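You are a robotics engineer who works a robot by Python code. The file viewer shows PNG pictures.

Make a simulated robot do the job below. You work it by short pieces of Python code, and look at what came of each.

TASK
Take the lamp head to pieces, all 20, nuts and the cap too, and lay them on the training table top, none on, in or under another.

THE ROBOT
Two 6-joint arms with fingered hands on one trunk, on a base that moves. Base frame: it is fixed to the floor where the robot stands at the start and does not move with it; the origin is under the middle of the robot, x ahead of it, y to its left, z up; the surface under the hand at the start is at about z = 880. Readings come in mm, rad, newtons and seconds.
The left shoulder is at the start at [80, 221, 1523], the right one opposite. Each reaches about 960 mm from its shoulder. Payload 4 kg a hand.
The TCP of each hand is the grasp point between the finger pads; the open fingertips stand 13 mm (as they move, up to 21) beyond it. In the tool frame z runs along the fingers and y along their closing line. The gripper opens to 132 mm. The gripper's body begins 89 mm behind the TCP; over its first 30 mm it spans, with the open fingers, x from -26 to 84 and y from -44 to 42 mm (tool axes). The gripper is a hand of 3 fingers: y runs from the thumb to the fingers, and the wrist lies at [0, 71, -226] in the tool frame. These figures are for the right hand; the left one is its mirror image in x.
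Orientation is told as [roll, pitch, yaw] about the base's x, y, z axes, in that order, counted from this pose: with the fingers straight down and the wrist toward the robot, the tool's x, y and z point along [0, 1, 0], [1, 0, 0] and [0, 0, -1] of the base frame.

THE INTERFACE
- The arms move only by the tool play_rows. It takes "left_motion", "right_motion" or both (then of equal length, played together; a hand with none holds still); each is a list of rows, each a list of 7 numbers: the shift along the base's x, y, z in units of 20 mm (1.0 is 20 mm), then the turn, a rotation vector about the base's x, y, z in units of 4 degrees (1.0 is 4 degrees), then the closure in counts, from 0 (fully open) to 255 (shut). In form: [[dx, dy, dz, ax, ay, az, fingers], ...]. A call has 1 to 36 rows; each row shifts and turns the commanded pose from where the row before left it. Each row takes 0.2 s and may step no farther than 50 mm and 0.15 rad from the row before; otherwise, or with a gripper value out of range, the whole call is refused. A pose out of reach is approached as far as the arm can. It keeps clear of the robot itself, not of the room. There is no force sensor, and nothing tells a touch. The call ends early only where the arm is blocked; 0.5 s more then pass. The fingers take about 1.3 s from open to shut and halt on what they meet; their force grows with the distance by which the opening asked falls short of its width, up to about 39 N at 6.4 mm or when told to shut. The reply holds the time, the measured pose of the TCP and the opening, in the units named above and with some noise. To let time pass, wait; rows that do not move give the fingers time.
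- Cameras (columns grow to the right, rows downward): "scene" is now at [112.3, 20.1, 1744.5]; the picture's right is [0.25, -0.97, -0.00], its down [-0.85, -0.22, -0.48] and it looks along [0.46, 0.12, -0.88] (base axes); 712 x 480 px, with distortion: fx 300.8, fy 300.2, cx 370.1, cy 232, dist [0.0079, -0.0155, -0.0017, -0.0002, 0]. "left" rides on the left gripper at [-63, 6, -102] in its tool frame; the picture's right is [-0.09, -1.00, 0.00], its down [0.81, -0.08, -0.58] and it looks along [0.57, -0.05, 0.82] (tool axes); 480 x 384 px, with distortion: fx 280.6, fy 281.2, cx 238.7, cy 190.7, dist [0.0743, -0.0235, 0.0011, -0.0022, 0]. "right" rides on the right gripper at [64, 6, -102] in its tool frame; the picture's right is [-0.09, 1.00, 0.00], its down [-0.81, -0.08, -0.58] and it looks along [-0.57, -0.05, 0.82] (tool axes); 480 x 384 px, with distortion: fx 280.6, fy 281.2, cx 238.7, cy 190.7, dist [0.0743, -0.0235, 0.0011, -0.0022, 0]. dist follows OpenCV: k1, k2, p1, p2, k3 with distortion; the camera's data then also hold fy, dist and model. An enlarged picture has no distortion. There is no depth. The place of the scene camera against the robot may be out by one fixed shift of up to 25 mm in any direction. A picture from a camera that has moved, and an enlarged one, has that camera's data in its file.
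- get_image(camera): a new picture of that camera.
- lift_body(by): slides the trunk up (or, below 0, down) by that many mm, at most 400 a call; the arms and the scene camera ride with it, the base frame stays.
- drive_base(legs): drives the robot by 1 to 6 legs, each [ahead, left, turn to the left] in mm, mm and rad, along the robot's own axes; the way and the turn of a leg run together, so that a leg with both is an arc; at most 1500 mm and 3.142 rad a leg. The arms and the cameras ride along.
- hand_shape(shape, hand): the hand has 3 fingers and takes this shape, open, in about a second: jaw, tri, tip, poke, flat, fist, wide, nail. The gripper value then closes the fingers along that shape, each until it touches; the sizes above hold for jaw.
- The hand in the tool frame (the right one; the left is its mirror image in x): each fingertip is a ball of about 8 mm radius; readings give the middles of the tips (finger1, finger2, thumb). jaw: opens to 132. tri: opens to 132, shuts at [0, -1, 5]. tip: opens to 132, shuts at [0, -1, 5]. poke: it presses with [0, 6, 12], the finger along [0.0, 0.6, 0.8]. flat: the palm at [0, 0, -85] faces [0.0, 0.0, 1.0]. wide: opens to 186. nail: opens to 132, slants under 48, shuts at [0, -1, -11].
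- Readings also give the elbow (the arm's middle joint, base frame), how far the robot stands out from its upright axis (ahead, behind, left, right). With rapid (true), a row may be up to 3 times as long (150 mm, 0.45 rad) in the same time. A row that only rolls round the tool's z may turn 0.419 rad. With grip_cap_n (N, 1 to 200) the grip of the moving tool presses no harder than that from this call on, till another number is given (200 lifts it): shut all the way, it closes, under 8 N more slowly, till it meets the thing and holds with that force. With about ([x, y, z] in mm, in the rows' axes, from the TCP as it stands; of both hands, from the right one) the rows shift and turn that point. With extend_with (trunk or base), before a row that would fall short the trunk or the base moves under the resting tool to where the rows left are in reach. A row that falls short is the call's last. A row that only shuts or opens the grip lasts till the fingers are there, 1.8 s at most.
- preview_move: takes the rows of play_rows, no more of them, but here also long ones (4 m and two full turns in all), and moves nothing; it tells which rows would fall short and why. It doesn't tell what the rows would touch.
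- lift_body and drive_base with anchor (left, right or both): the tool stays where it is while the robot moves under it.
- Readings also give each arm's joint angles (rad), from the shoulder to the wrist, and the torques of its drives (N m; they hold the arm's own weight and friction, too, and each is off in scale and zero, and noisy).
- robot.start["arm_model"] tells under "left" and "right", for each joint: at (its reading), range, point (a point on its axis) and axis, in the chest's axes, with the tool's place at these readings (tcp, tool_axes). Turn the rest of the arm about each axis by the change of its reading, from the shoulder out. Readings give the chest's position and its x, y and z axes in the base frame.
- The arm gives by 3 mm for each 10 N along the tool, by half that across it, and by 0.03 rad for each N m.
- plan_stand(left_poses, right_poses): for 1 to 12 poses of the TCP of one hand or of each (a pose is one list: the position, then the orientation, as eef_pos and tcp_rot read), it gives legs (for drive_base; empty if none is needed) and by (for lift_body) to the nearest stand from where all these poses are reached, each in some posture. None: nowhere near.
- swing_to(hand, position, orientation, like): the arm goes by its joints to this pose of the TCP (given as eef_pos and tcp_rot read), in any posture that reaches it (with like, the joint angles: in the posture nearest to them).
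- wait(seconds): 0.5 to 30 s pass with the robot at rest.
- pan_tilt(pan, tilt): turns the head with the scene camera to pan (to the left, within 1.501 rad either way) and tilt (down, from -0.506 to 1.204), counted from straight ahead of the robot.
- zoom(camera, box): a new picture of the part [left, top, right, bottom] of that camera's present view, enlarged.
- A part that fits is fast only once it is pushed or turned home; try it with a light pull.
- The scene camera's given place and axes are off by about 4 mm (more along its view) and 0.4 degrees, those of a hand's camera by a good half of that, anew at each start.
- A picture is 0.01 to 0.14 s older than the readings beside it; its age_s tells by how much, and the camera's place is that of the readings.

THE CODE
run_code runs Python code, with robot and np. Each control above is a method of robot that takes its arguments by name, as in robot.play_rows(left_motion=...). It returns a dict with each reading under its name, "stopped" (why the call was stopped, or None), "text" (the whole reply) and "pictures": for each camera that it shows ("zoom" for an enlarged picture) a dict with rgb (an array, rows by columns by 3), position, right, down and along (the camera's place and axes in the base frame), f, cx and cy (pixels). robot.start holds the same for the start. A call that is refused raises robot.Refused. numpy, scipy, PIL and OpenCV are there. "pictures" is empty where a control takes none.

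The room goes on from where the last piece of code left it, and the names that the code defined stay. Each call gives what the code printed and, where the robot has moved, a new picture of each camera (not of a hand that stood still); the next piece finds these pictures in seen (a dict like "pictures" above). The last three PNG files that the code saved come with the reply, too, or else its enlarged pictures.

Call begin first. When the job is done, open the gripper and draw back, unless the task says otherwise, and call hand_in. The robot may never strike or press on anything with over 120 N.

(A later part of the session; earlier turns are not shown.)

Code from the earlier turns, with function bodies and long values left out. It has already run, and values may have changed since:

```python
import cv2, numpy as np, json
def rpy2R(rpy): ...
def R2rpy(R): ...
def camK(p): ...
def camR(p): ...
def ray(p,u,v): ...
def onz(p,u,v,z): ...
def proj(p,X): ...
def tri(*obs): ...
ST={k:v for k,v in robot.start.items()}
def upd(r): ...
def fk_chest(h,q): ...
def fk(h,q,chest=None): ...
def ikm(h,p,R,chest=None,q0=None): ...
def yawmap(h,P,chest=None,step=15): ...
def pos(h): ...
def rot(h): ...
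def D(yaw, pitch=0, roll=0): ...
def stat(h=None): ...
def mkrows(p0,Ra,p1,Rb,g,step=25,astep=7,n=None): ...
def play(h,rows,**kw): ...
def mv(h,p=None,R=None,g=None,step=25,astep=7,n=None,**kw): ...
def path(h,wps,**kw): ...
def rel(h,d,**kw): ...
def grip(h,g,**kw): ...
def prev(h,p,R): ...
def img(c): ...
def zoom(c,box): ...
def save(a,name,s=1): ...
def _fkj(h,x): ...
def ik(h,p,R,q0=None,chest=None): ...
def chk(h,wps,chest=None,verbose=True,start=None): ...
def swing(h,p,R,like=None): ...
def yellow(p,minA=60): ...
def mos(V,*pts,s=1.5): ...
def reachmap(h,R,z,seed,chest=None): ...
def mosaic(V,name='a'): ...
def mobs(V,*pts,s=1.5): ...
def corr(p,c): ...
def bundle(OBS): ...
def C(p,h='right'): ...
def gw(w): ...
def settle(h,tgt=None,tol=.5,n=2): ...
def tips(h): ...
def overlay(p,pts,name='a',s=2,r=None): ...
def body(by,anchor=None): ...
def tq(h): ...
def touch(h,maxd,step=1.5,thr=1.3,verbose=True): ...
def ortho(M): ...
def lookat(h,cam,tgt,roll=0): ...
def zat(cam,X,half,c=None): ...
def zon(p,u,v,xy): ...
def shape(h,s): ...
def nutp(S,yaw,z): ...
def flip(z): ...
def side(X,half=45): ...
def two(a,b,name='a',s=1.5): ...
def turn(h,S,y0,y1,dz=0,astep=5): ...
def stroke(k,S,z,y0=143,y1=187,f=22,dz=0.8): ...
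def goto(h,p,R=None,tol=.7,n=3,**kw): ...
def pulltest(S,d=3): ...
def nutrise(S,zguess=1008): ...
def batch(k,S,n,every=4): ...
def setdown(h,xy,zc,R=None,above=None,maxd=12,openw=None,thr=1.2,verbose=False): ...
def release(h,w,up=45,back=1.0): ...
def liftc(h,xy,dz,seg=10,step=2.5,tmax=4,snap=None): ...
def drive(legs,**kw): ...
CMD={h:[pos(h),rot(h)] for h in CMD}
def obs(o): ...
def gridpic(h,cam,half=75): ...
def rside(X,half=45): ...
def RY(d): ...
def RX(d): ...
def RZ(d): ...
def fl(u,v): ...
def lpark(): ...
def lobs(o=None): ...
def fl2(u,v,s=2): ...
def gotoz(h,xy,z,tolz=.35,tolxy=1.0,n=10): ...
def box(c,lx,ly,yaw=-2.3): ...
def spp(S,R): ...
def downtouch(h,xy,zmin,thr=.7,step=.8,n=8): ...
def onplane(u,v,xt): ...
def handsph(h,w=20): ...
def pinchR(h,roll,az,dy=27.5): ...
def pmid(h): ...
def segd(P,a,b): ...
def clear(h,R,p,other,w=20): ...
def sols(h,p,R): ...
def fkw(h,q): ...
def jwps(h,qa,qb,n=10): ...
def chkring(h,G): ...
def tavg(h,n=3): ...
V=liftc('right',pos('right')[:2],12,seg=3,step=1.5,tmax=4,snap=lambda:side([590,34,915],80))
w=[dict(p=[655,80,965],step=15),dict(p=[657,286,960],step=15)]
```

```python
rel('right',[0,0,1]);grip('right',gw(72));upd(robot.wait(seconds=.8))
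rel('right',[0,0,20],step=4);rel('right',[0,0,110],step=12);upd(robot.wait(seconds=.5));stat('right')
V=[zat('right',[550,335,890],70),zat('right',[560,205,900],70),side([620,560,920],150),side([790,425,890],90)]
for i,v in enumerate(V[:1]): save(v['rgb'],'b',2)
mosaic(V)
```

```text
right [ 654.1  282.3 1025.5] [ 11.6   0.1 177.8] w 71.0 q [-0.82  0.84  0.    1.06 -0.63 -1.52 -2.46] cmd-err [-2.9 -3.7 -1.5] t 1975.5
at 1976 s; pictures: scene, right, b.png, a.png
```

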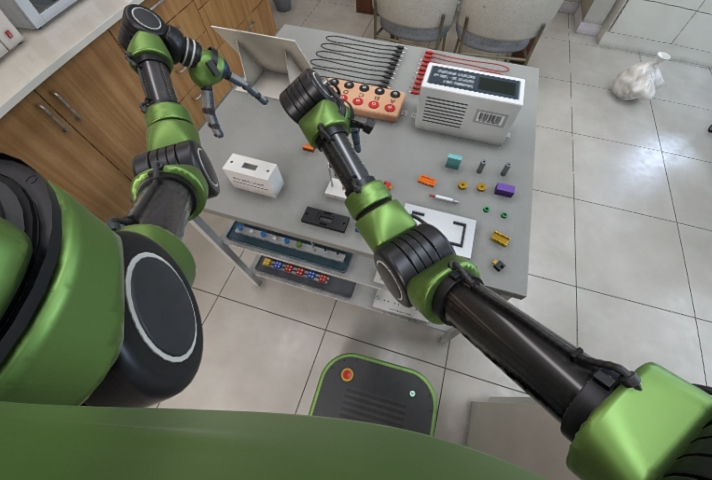

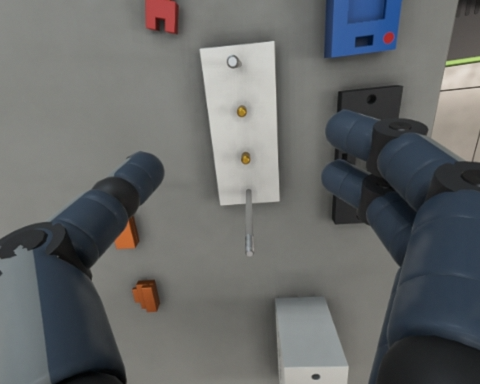

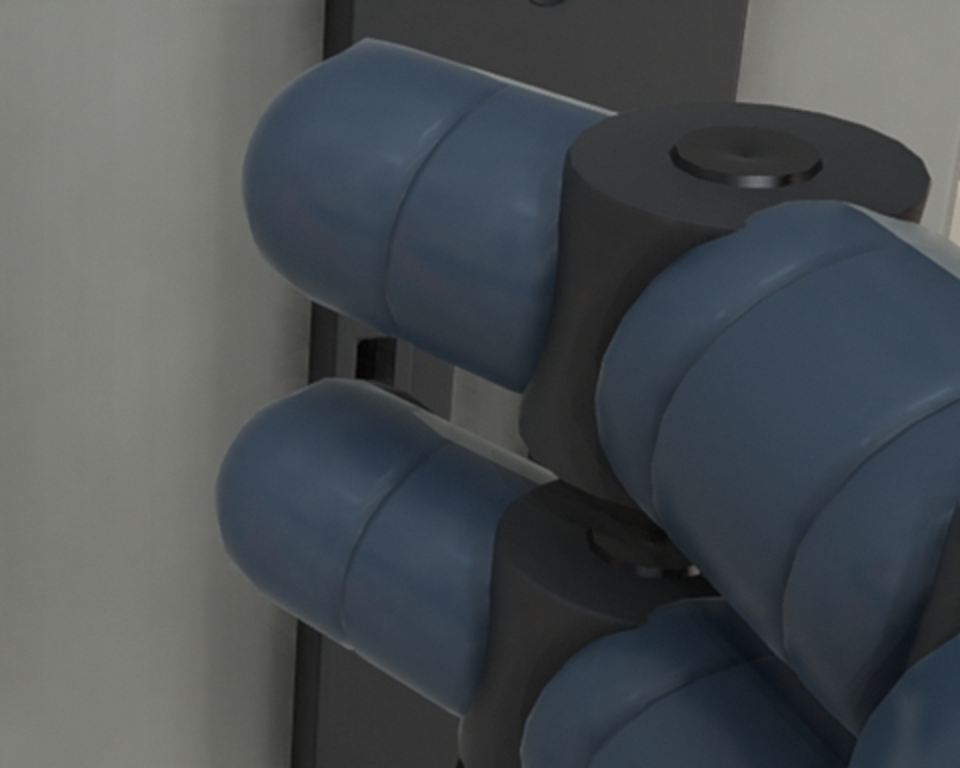

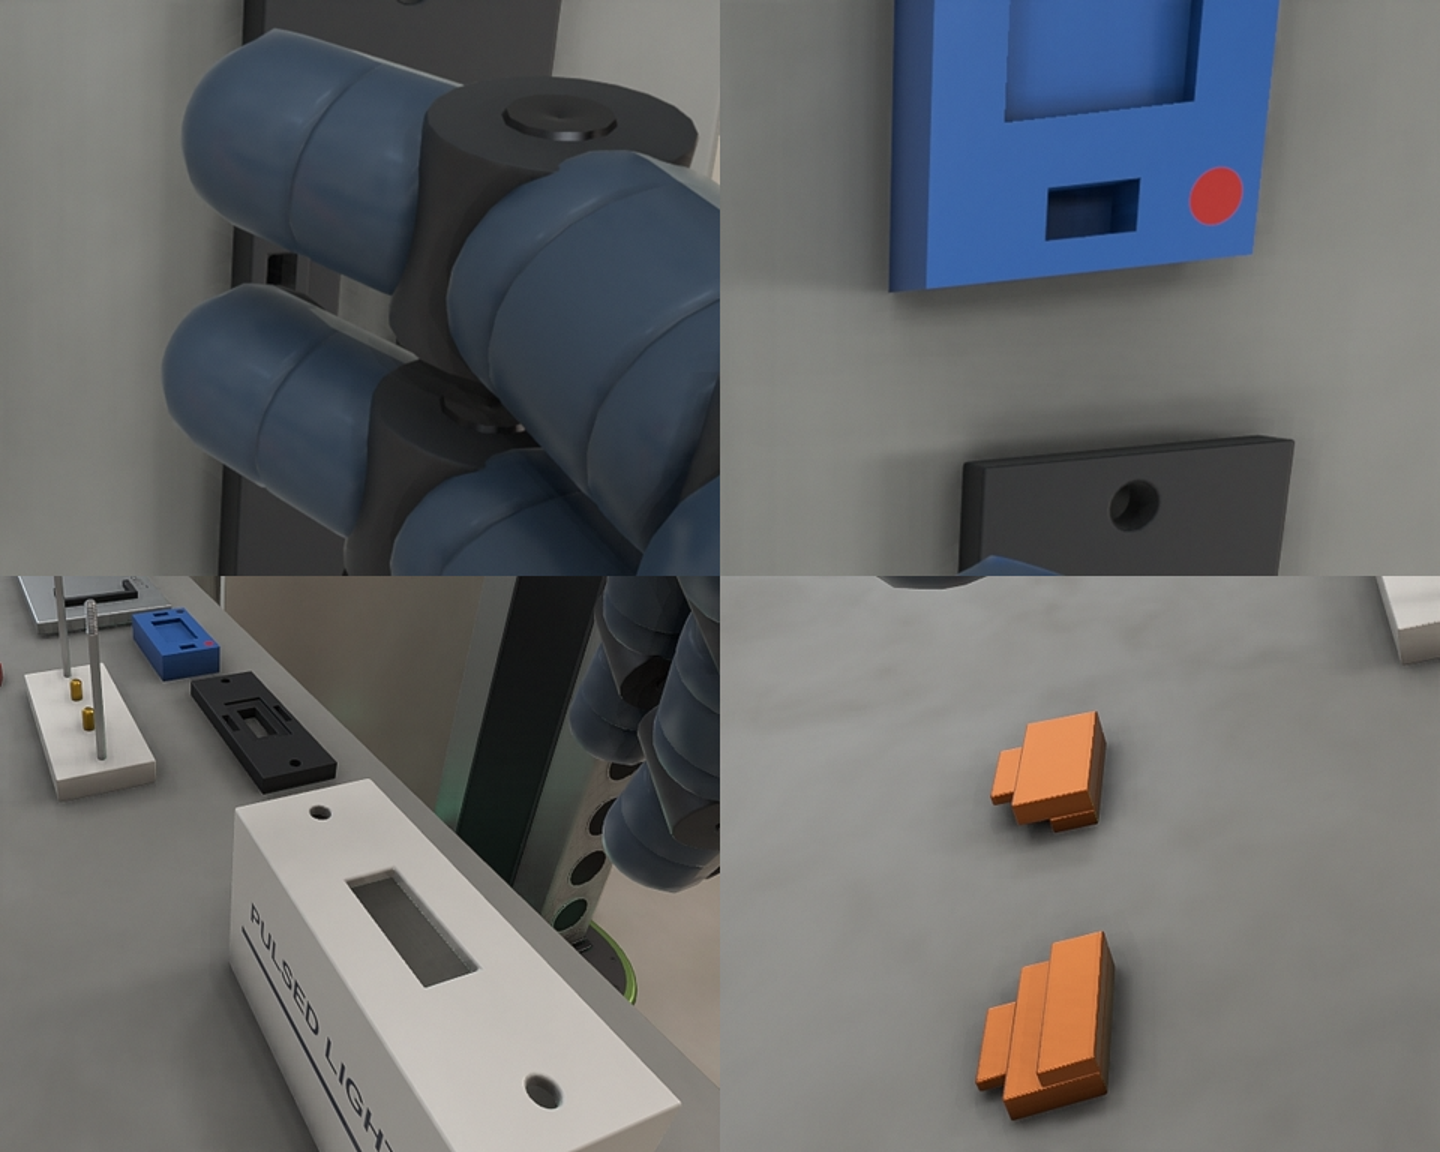

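```python
grip('right',0)
w=[dict(p=[650,260,1045]),dict(p=[552,300,1045],R=D(177.8,0)),dict(p=[550,325,935],step=15)]
# fingers open +-84 in x must clear the base's studs at x=655
assert chk('right',w);path('right',w[:2]);grip('right',gw(70));path('right',w[2:]);upd(robot.wait(seconds=.6))
def bright(a,g=.5): return (255*(a/255.)**g).astype(np.uint8)
save(bright(zat('right',[550,335,890],110)['rgb']),'a',2)
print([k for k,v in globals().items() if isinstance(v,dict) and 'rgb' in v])
```

```text
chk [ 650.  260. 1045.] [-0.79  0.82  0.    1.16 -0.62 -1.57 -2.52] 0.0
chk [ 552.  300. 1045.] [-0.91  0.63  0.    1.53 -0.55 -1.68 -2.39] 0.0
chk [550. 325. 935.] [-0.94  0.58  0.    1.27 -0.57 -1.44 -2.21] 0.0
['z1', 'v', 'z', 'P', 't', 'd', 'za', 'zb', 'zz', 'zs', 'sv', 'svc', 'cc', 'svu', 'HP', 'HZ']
at 1983 s; pictures: scene, right, a.png
```

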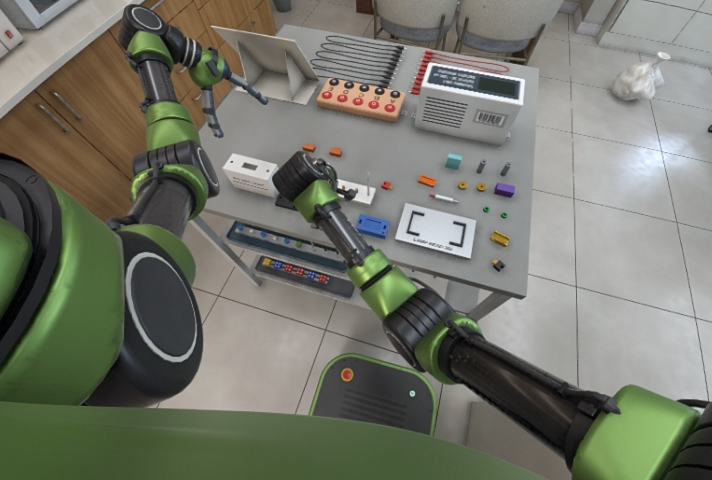

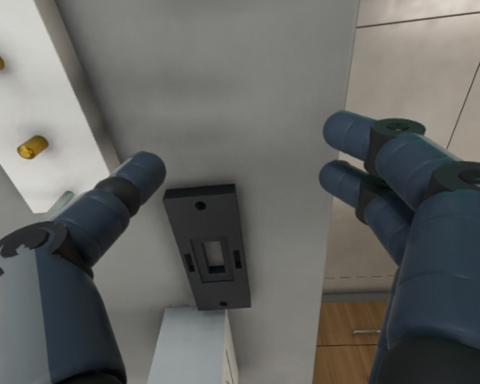

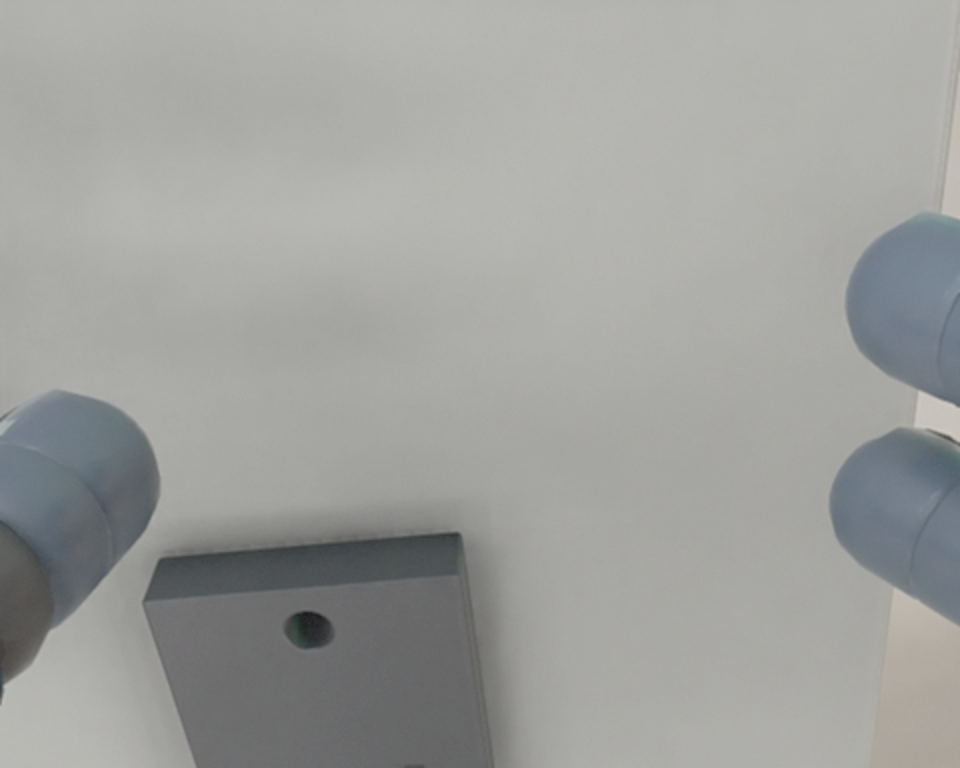

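```python
stat('right');print(ST['chest position'],ST.get('right_elbow'),[k for k in ST.keys()])
p=img('right');Pc=C(p,'right')
for u,v in[(164,196),(237,192),(251,307),(197,311)]: print(onz(Pc,u,v,892))
for u,v in[(33,212),(115,196)]: print('base',onz(Pc,u,v,898))
save(side([570,440,900],120)['rgb'],'a',2);save(zoom('scene',[200,120,400,255])['rgb'],'b',1.5)
```

```text
right [546.4 321.9 933.9] [ -0.1   0.1 177.9] w 69.3 q [-0.95  0.56  0.    1.31 -0.57 -1.45 -2.21] cmd-err [-3.6 -3.1 -1.1] t 1983.2
[65.0, 84.5, 1394.7] [276.0, 47.5, 1095.7] ['stopped', 'text', 'time_s', 'left_eef_pos', 'left_tcp_rot', 'left_width', 'left_shape', 'left_fingertips', 'left_joint angles', 'left_joint torques', 'left_elbow', 'right_eef_pos', 'right_tcp_rot', 'right_width', 'right_shape', 'right_fingertips', 'right_joint angles', 'right_joint torques', 'right_elbow', 'trunk travel left (down, up)', 'robot x, y, heading', 'stands out', 'chest position', 'chest axes', 'head pan, tilt', 'pictures', 'arm_model', "left joints allow a turn about the tool's z of", "right joints allow a turn about the tool's z of"]
[603.36 361.69 892.  ]
[555.43 364.4  892.  ]
[559.72 492.61 892.  ]
[609.45 492.66 892.  ]
base [686.27 359.53 898.  ]
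base [630.79 353.74 898.  ]
at 1983 s; pictures: a.png, b.png
```

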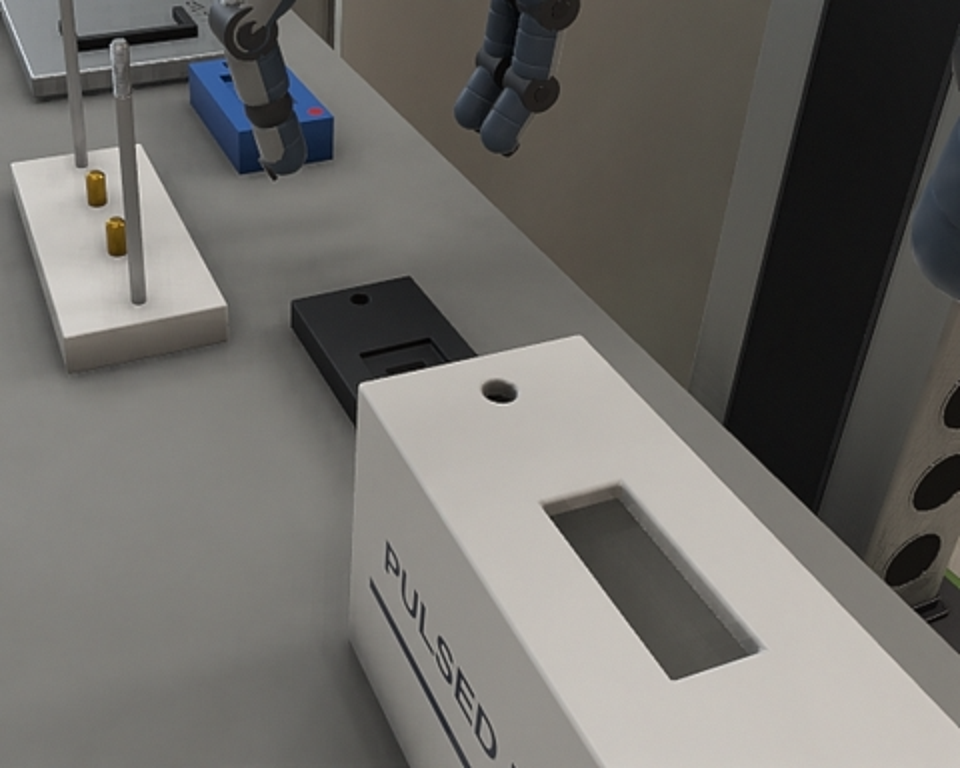

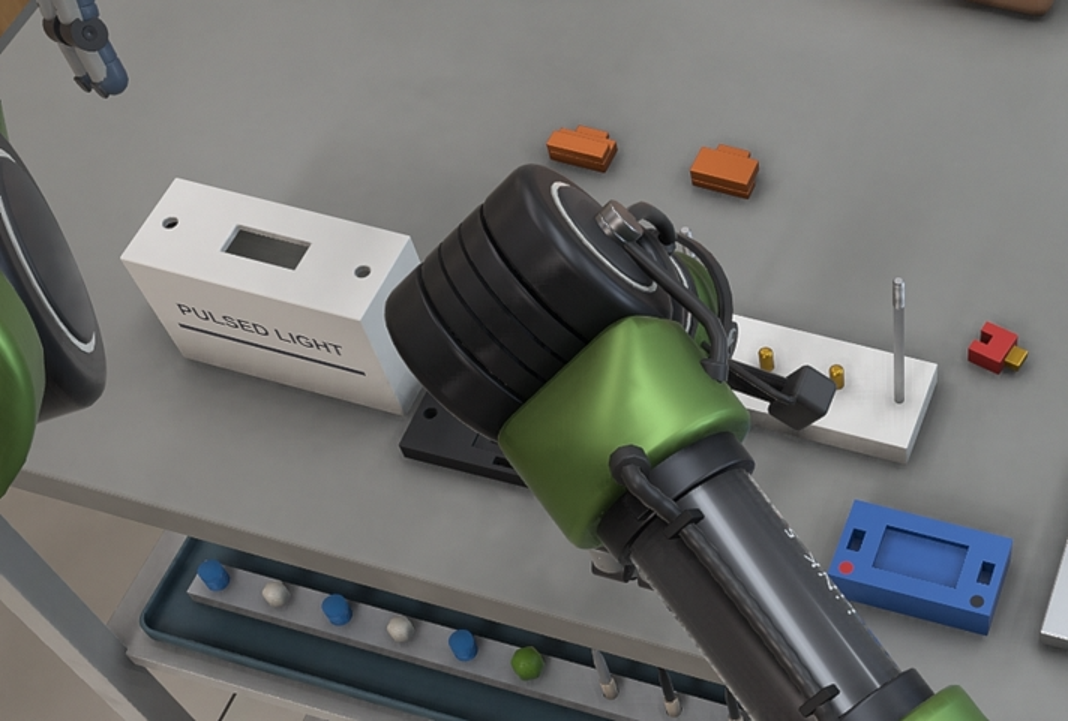

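```python
w=[dict(p=[560,360,965],step=10),dict(p=[572,405,960],step=10)]
assert chk('right',w);path('right',w);upd(robot.wait(seconds=.6));stat('right')
save(bright(zat('right',[582,430,890],90)['rgb']),'a',2)
save(bright(zat('right',[590,490,890],45)['rgb'],.7),'b',2)
```

```text
chk [560. 360. 965.] [-0.96  0.7   0.    1.15 -0.57 -1.44 -2.19] 0.0
chk [572. 405. 960.] [-0.99  0.87  0.    0.83 -0.6  -1.33 -2.08] 0.0
right [568.1 400.  957.4] [ -0.1   0.1 177.9] w 69.3 q [-0.99  0.83  0.    0.91 -0.6  -1.36 -2.1 ] cmd-err [-3.9 -5.  -2.6] t 1986.4
at 1986 s; pictures: scene, right, a.png, b.png
```

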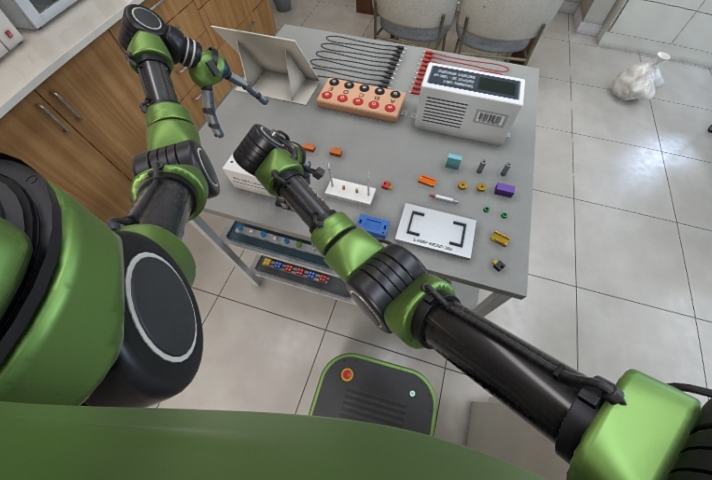

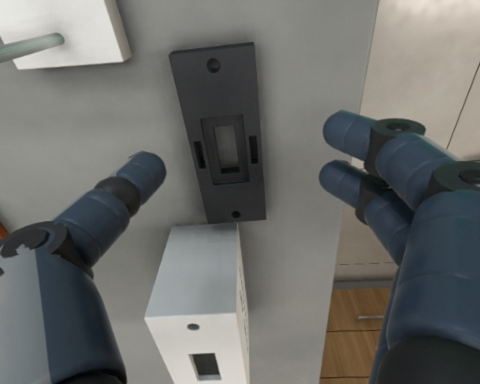

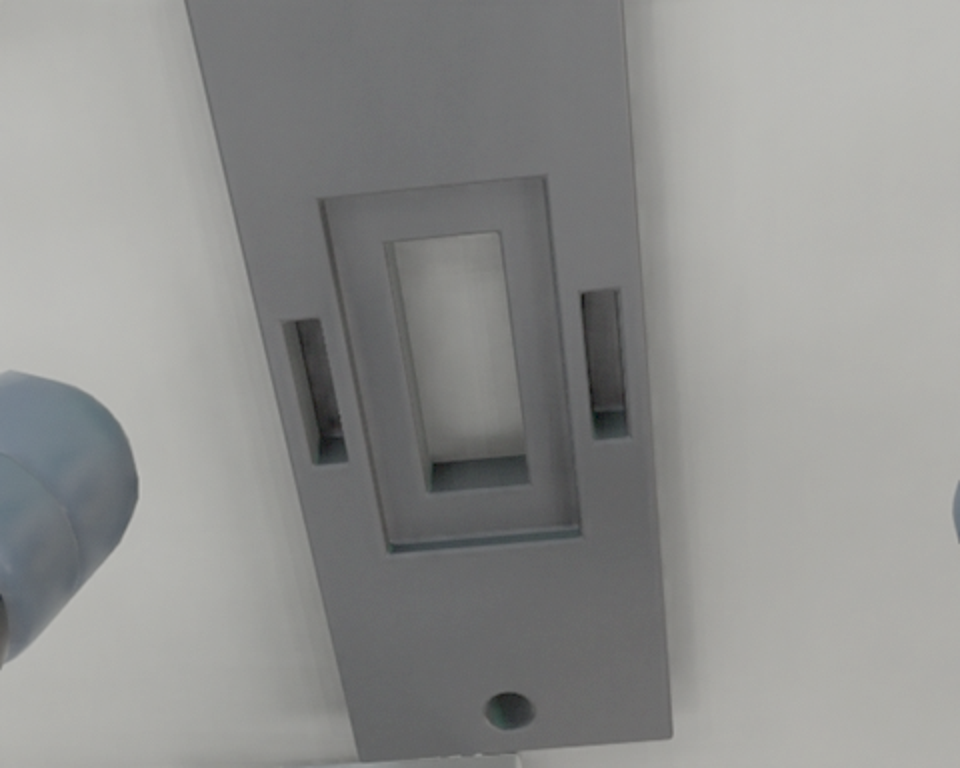

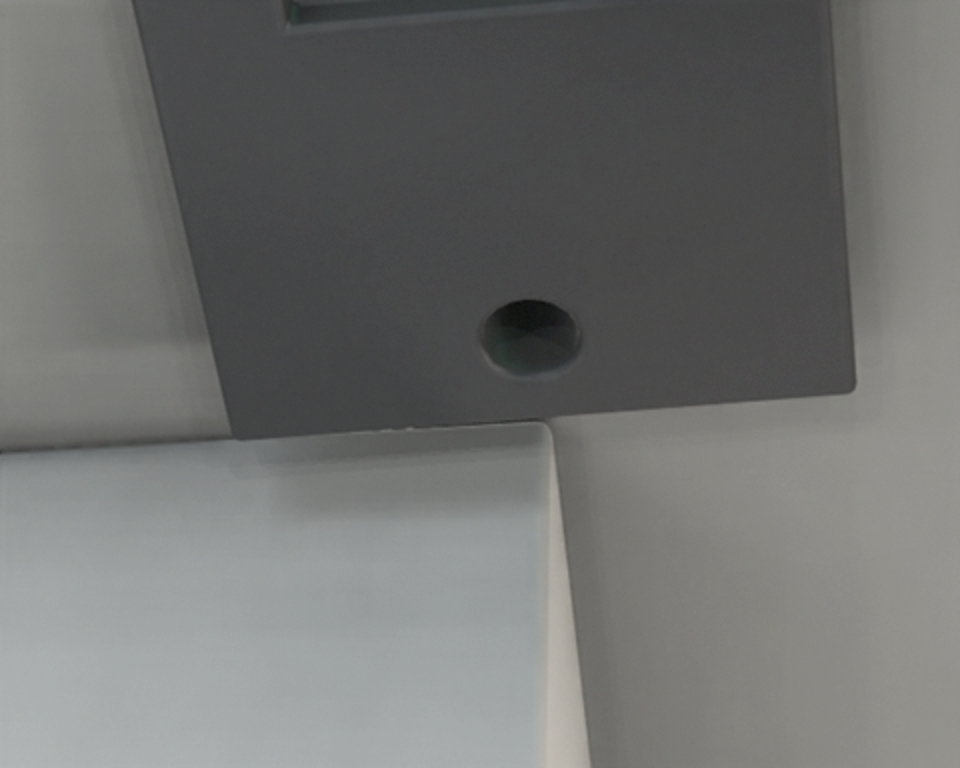

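```python
w=[dict(p=[560,380,1045],step=15),dict(p=[560,100,1045]),dict(p=[590,-100,1000],R=D(163)),dict(p=[590,-170,950],R=D(155),g=0,step=15)]
assert chk('right',w);path('right',w);upd(robot.wait(seconds=.6));stat('right')
save(zat('right',[610,-135,890],70)['rgb'],'a',2)
save(bright(zat('right',[540,-135,890],50)['rgb'],.7),'b',2)
```

```text
chk [ 560.  380. 1045.] [-0.98  0.82  0.    1.18 -0.58 -1.58 -2.25] 0.0
chk [ 560.  100. 1045.] [-0.6   0.33  0.    2.03 -0.4  -1.76 -2.7 ] 0.0
chk [ 590. -100. 1000.] [-0.15  0.18  0.    2.1  -0.28 -1.63 -2.81] 0.0
chk [ 590. -170.  950.] [ 0.01  0.11  0.    2.03 -0.27 -1.48 -2.78] 0.0
right [ 586.4 -172.9  947.9] [ -0.1  -0.2 155.2] w 131.9 q [ 0.01  0.09  0.    2.05 -0.26 -1.49 -2.79] cmd-err [-3.6 -2.9 -2.1] t 1994.6
at 1995 s; pictures: scene, right, a.png, b.png
```

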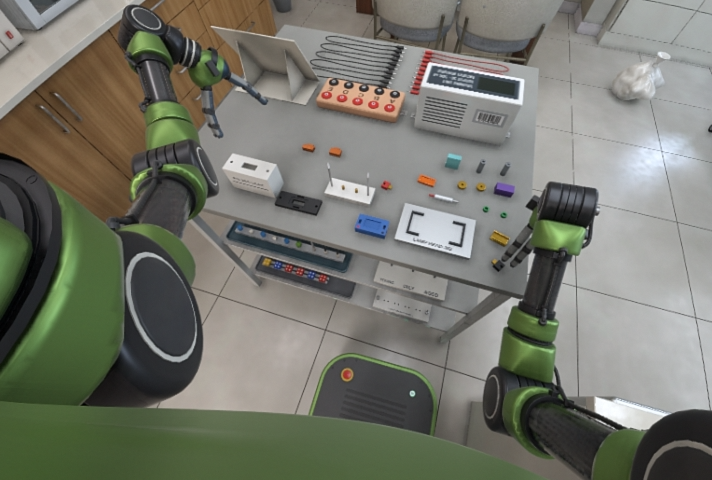

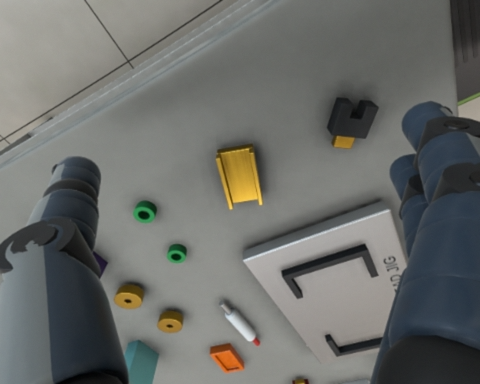

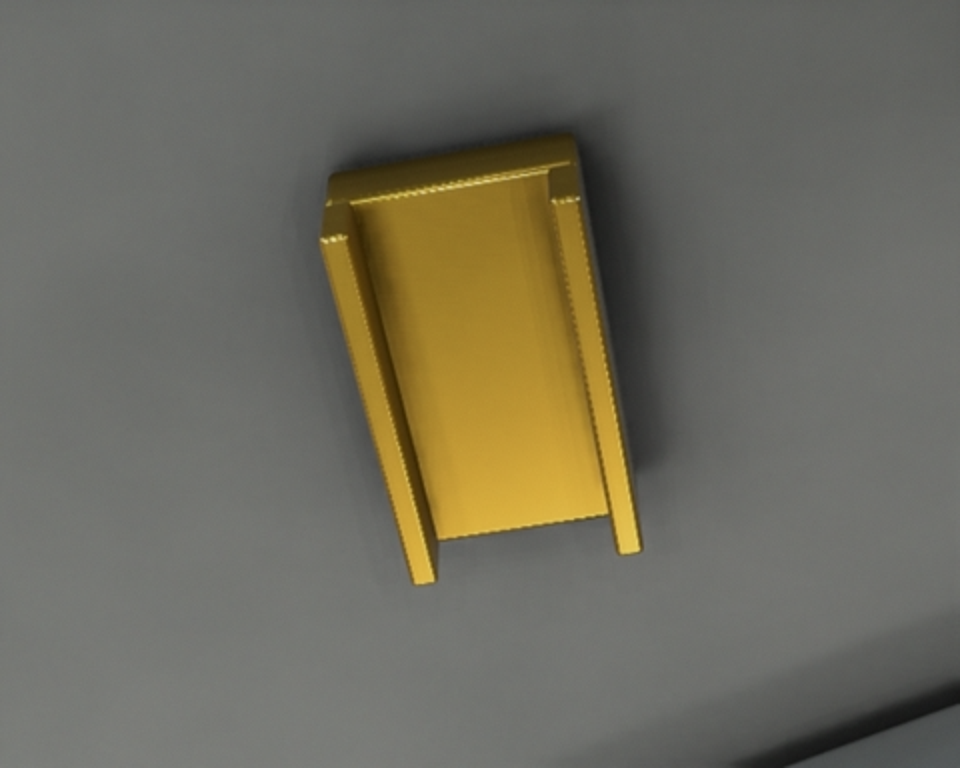

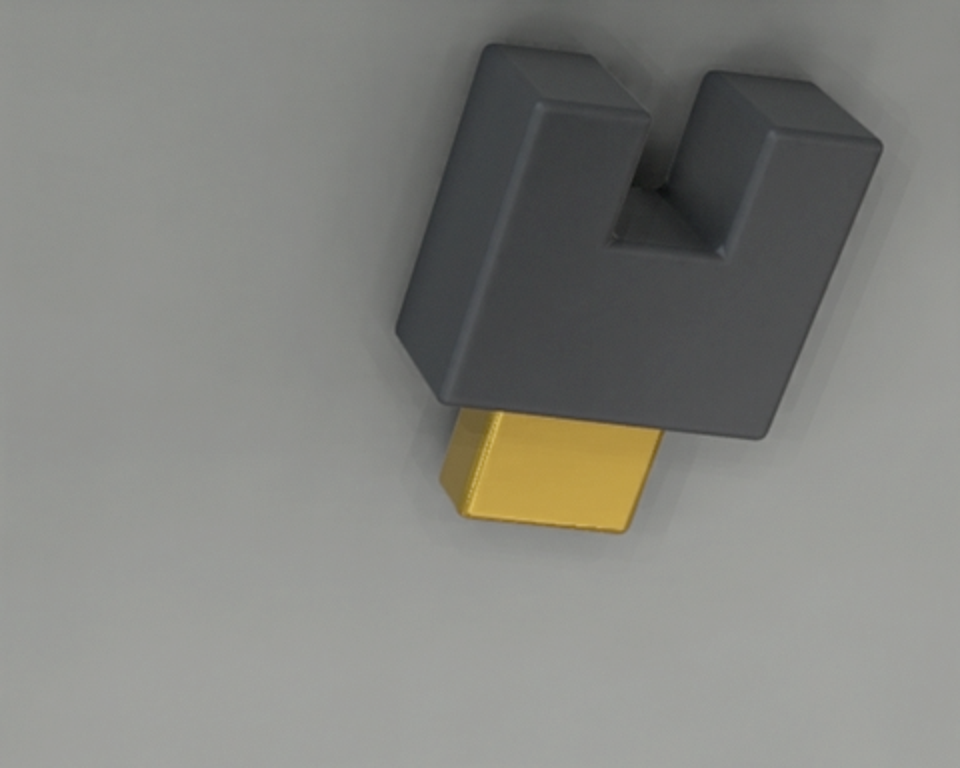

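```python
w=[dict(p=[600,-170,990]),dict(p=[790,-165,985],R=D(157))]
assert chk('right',w);path('right',w);upd(robot.wait(seconds=.6))
V=[zat('right',[770,-140,895],60),zat('right',[840,-100,905],80)]
w=[dict(p=[795,-20,975],R=D(170))]
assert chk('right',w);path('right',w);upd(robot.wait(seconds=.6))
V+=[zat('right',[830,20,900],50),zat('right',[755,85,885],40)]
mosaic([dict(rgb=bright(v['rgb'],.75)) for v in V])
save(robot.start['pictures']['scene']['rgb'],'b',1.5)
```

```text
chk [ 600. -170.  990.] [ 0.    0.18  0.    2.06 -0.27 -1.59 -2.81] 0.0
chk [ 790. -165.  985.] [-0.01  0.64  0.    1.31 -0.26 -1.31 -2.76] 0.0
chk [795. -20. 975.] [-0.22  0.68  0.    1.22 -0.26 -1.25 -2.75] 0.0
at 2000 s; pictures: scene, right, a.png, b.png
```

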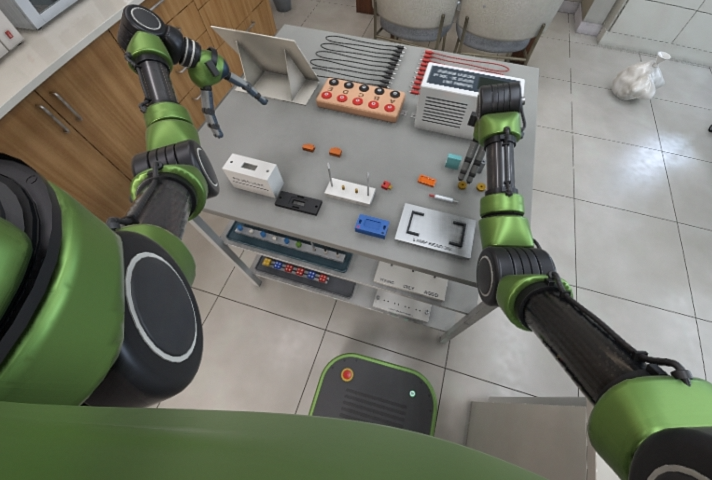

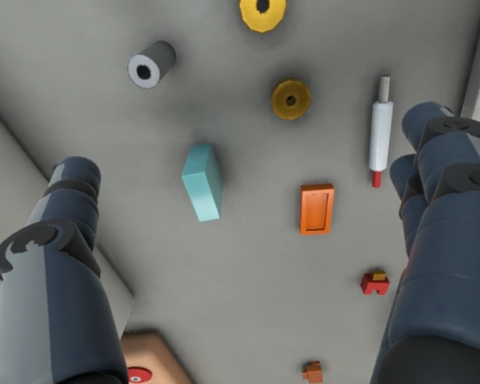

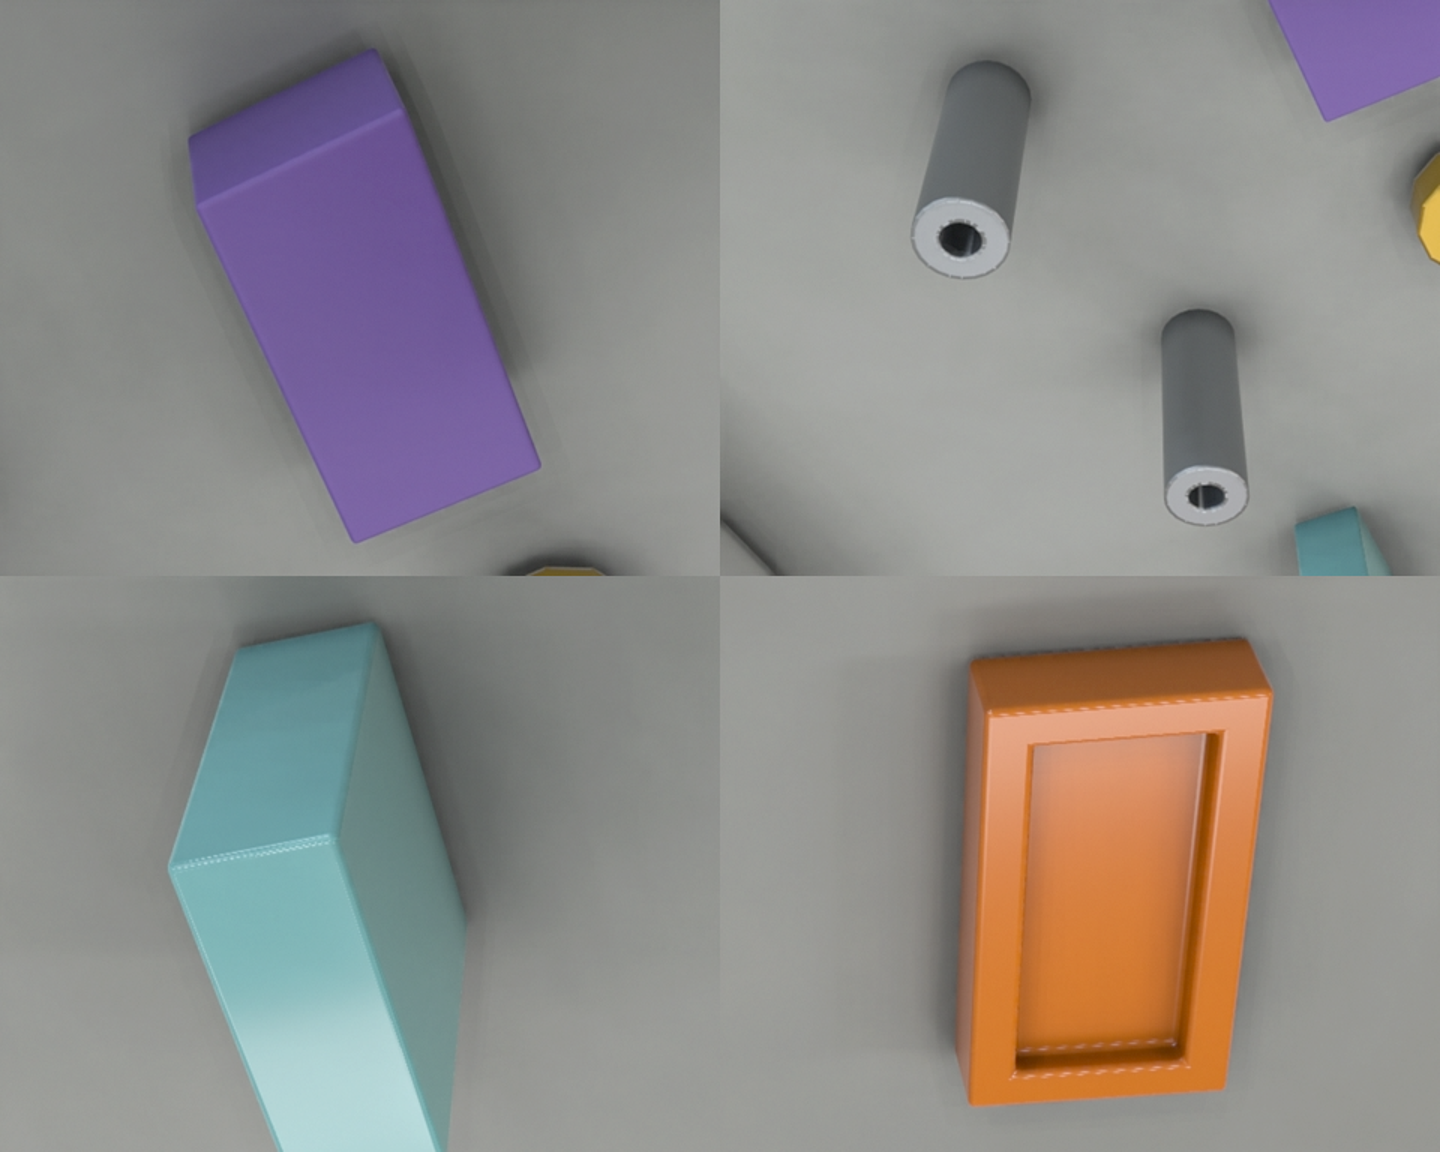

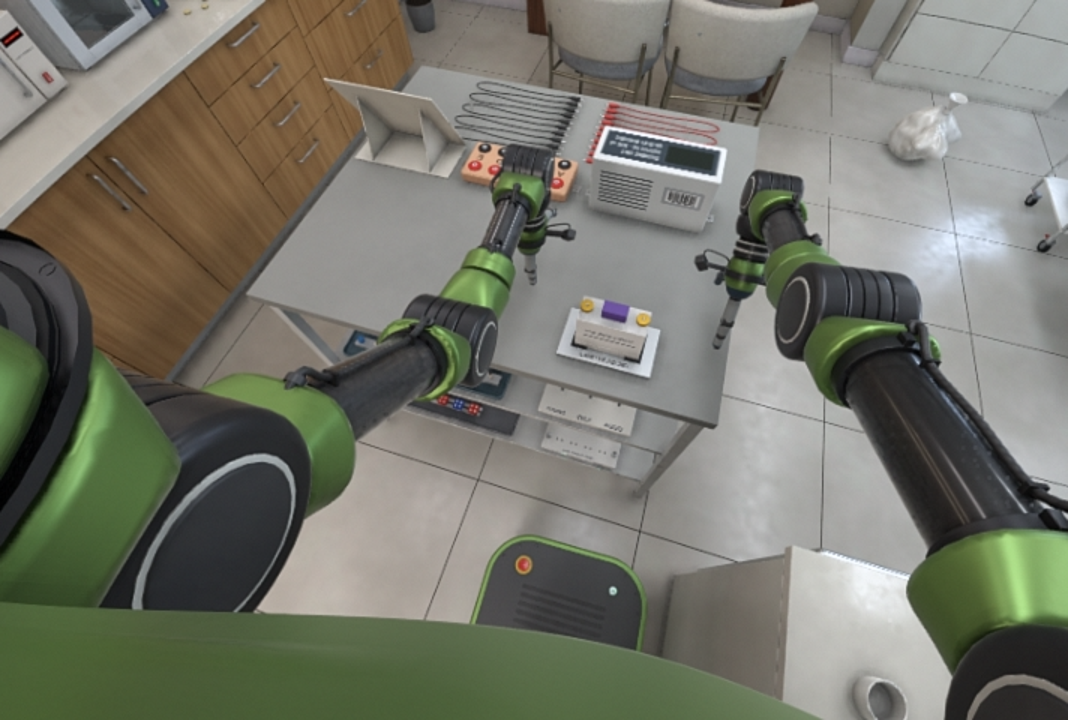

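```python
stat('left');print(CMD['left'])
for yaw in(0,180,90,-90):
    print(yaw,sols('left',[620,560,955],D(yaw)))
pl=img('left');save(pl['rgb'],'a',2);PL1=C(pl,'left')
```

```text
left [ 694.4  587.9 1063.8] [ 25.4   2.3 153.6] w 131.9 q [ 0.67  0.93  0.    0.95  0.87 -1.78  2.41] cmd-err [ 1.1  2.  -1.3] t 2000.2
[array([ 693.33,  585.94, 1065.06]), array([[-0.42, -0.9 , -0.16],
       [-0.8 ,  0.44, -0.4 ],
       [ 0.43, -0.04, -0.9 ]])]
0 []
180 [array([ 0.56,  0.34,  0.  ,  1.71,  0.35, -1.45,  2.65]), array([ 0.56,  0.34,  0.  ,  1.71, -2.79,  1.45, -0.49])]
90 []
-90 [array([ 0.37,  0.42,  0.  ,  1.59, -0.65, -1.69, -2.13]), array([0.37, 0.42, 0.  , 1.59, 2.49, 1.69, 1.01])]
at 2000 s; pictures: a.png
```

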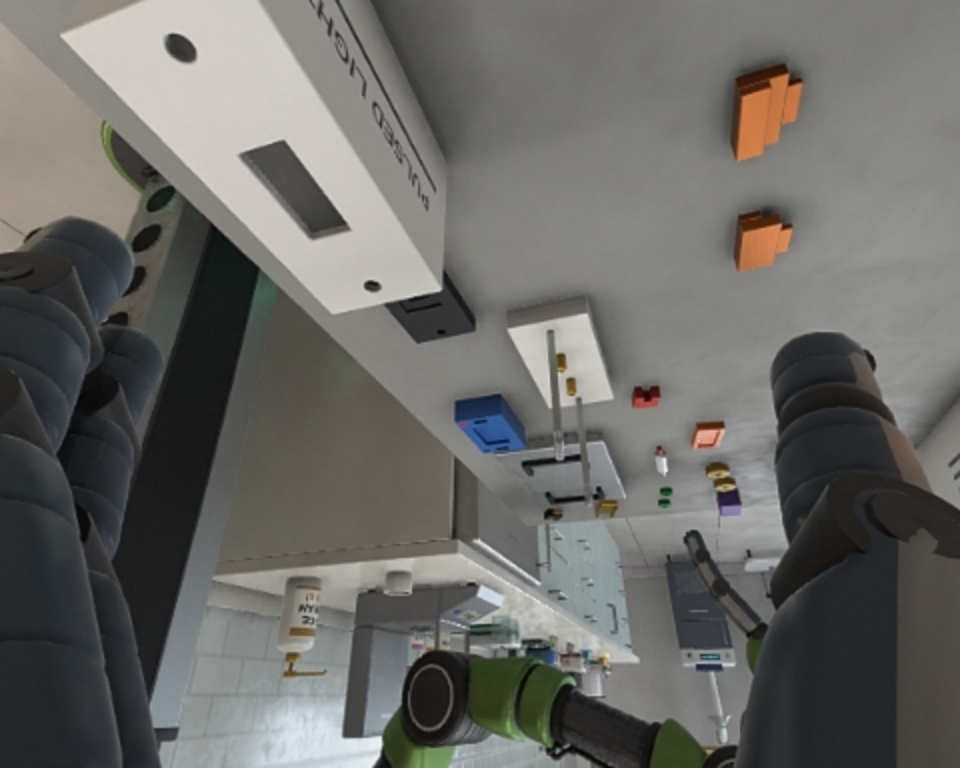

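```python
w=[dict(p=[615,545,1030],R=D(180))]
assert chk('left',w);path('left',w);upd(robot.wait(seconds=.6));stat('left')
pl=img('left');PL2=C(pl,'left');save(bright(pl['rgb'],.8),'a',2)
```

```text
chk [ 615.  545. 1030.] [ 0.54  0.41  0.    1.86  0.34 -1.64  2.74] 0.0
left [ 617.5  547.2 1028.4] [ -0.4  -0.2 179.8] w 131.9 q [ 0.55  0.41  0.    1.86  0.34 -1.64  2.73] cmd-err [ 2.5  2.2 -1.6] t 2002.6
at 2003 s; pictures: scene, left, a.png
```

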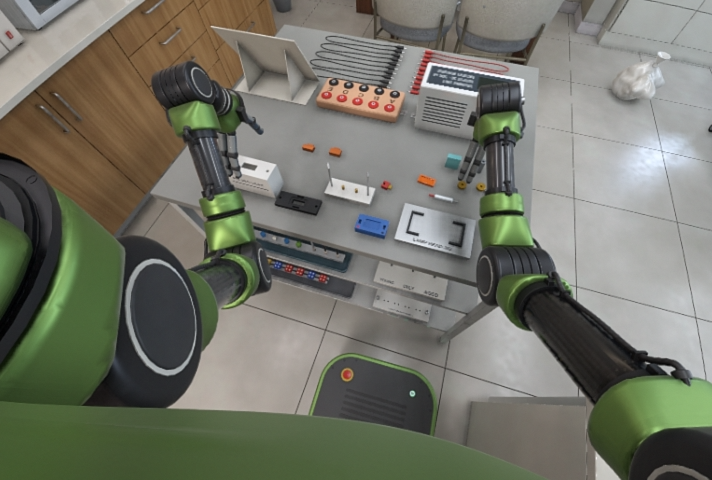

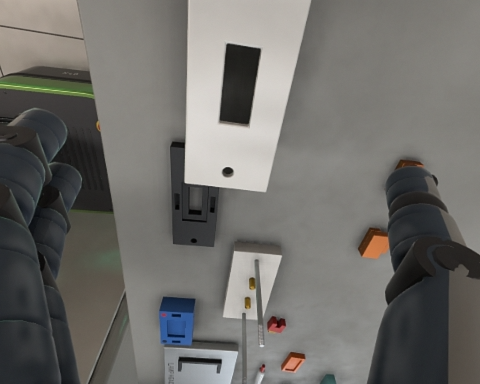

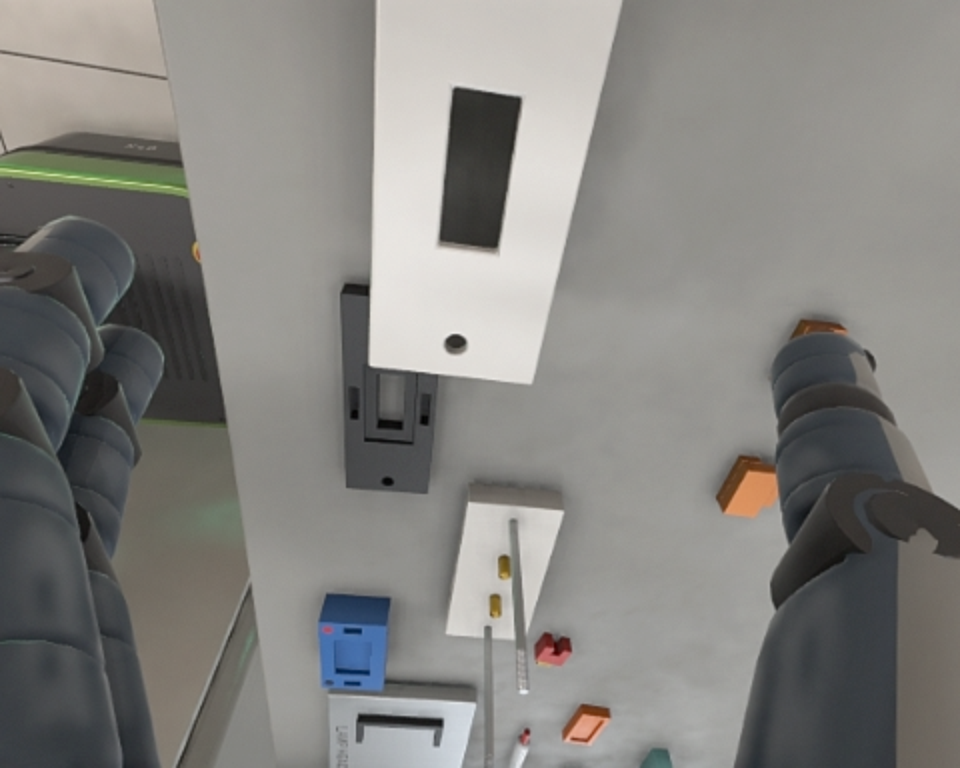

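```python
f=lambda u,v:(u/2-.25,v/2-.25)
A=tri((PL1,*f(372,286)),(PL2,*f(456,343)));print(A)
B=tri((PL1,*f(333,313)),(PL2,*f(370,367)));Cc_=tri((PL1,*f(442,291)),(PL2,*f(532,383)));print(B,Cc_)
zt=A[0][2]
Hh=onz(PL1,*f(180,47),zt);print(Hh,onz(PL1,*f(62,36),zt))
print([onz(PL2,*f(u,v),zt) for u,v in[(453,86),(522,97),(498,254),(438,246),(376,0),(622,0)]])
```

```text
(array([615.15, 513.36, 966.22]), [0.8, 0.8])
(array([585.56, 499.98, 964.41]), [1.2, 1.2]) (array([643.29, 499.55, 966.75]), [0.7, 0.7])
[619.48 624.03 966.22] [591.77 637.13 966.22]
[array([609.63, 589.09, 966.22]), array([627.71, 588.27, 966.22]), array([626.24, 545.33, 966.22]), array([607.75, 546.16, 966.22]), array([590.33, 605.  , 966.22]), array([648.61, 610.36, 966.22])]
at 2003 s; pictures: none, as the robot has not moved
```

```python
RH=D(178)
w=[dict(p=[616,566,1000],R=RH,g=gw(85)),dict(p=[616,566,946],step=8)]
assert chk('left',w);path('left',w[:1]);goto('left',[617.5,568,990]);goto('left',[617.5,568,945],step=8);stat('left')
grip('left',255,grip_cap_n=14);upd(robot.wait(seconds=1));stat('left');HOU=CMD['left'][0].copy()
assert 50<ST['left_width']<60
rel('left',[0,0,12],step=3);rel('left',[0,0,80],step=8);upd(robot.wait(seconds=.6));stat('left')
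save(zoom('scene',[190,110,350,218])['rgb'],'a',1.5)
save(zat('right',[617,568,920],60)['rgb'],'b',2)
```

```text
chk [ 616.  566. 1000.] [ 0.58  0.4   0.    1.77  0.38 -1.57  2.64] 0.0
chk [616. 566. 946.] [ 0.58  0.34  0.    1.69  0.38 -1.44  2.59] 0.0
left [617.8 568.4 944.4] [ -0.2  -0.2 177.9] w 85.8 q [ 0.59  0.34  0.    1.7   0.38 -1.45  2.58] cmd-err [ 1.3  3.4 -2.1] t 2013.3
left [617.8 568.5 944.1] [ -0.2  -0.2 177.7] w 53.0 q [ 0.59  0.34  0.    1.7   0.38 -1.45  2.58] cmd-err [ 1.3  3.5 -2.4] t 2016.4
left [ 618.   567.9 1038. ] [ -0.2  -0.2 177.7] w 53.0 q [ 0.59  0.45  0.    1.82  0.38 -1.67  2.67] cmd-err [ 1.5  2.9 -0.5] t 2020.8
at 2021 s; pictures: scene, left, a.png, b.png
```

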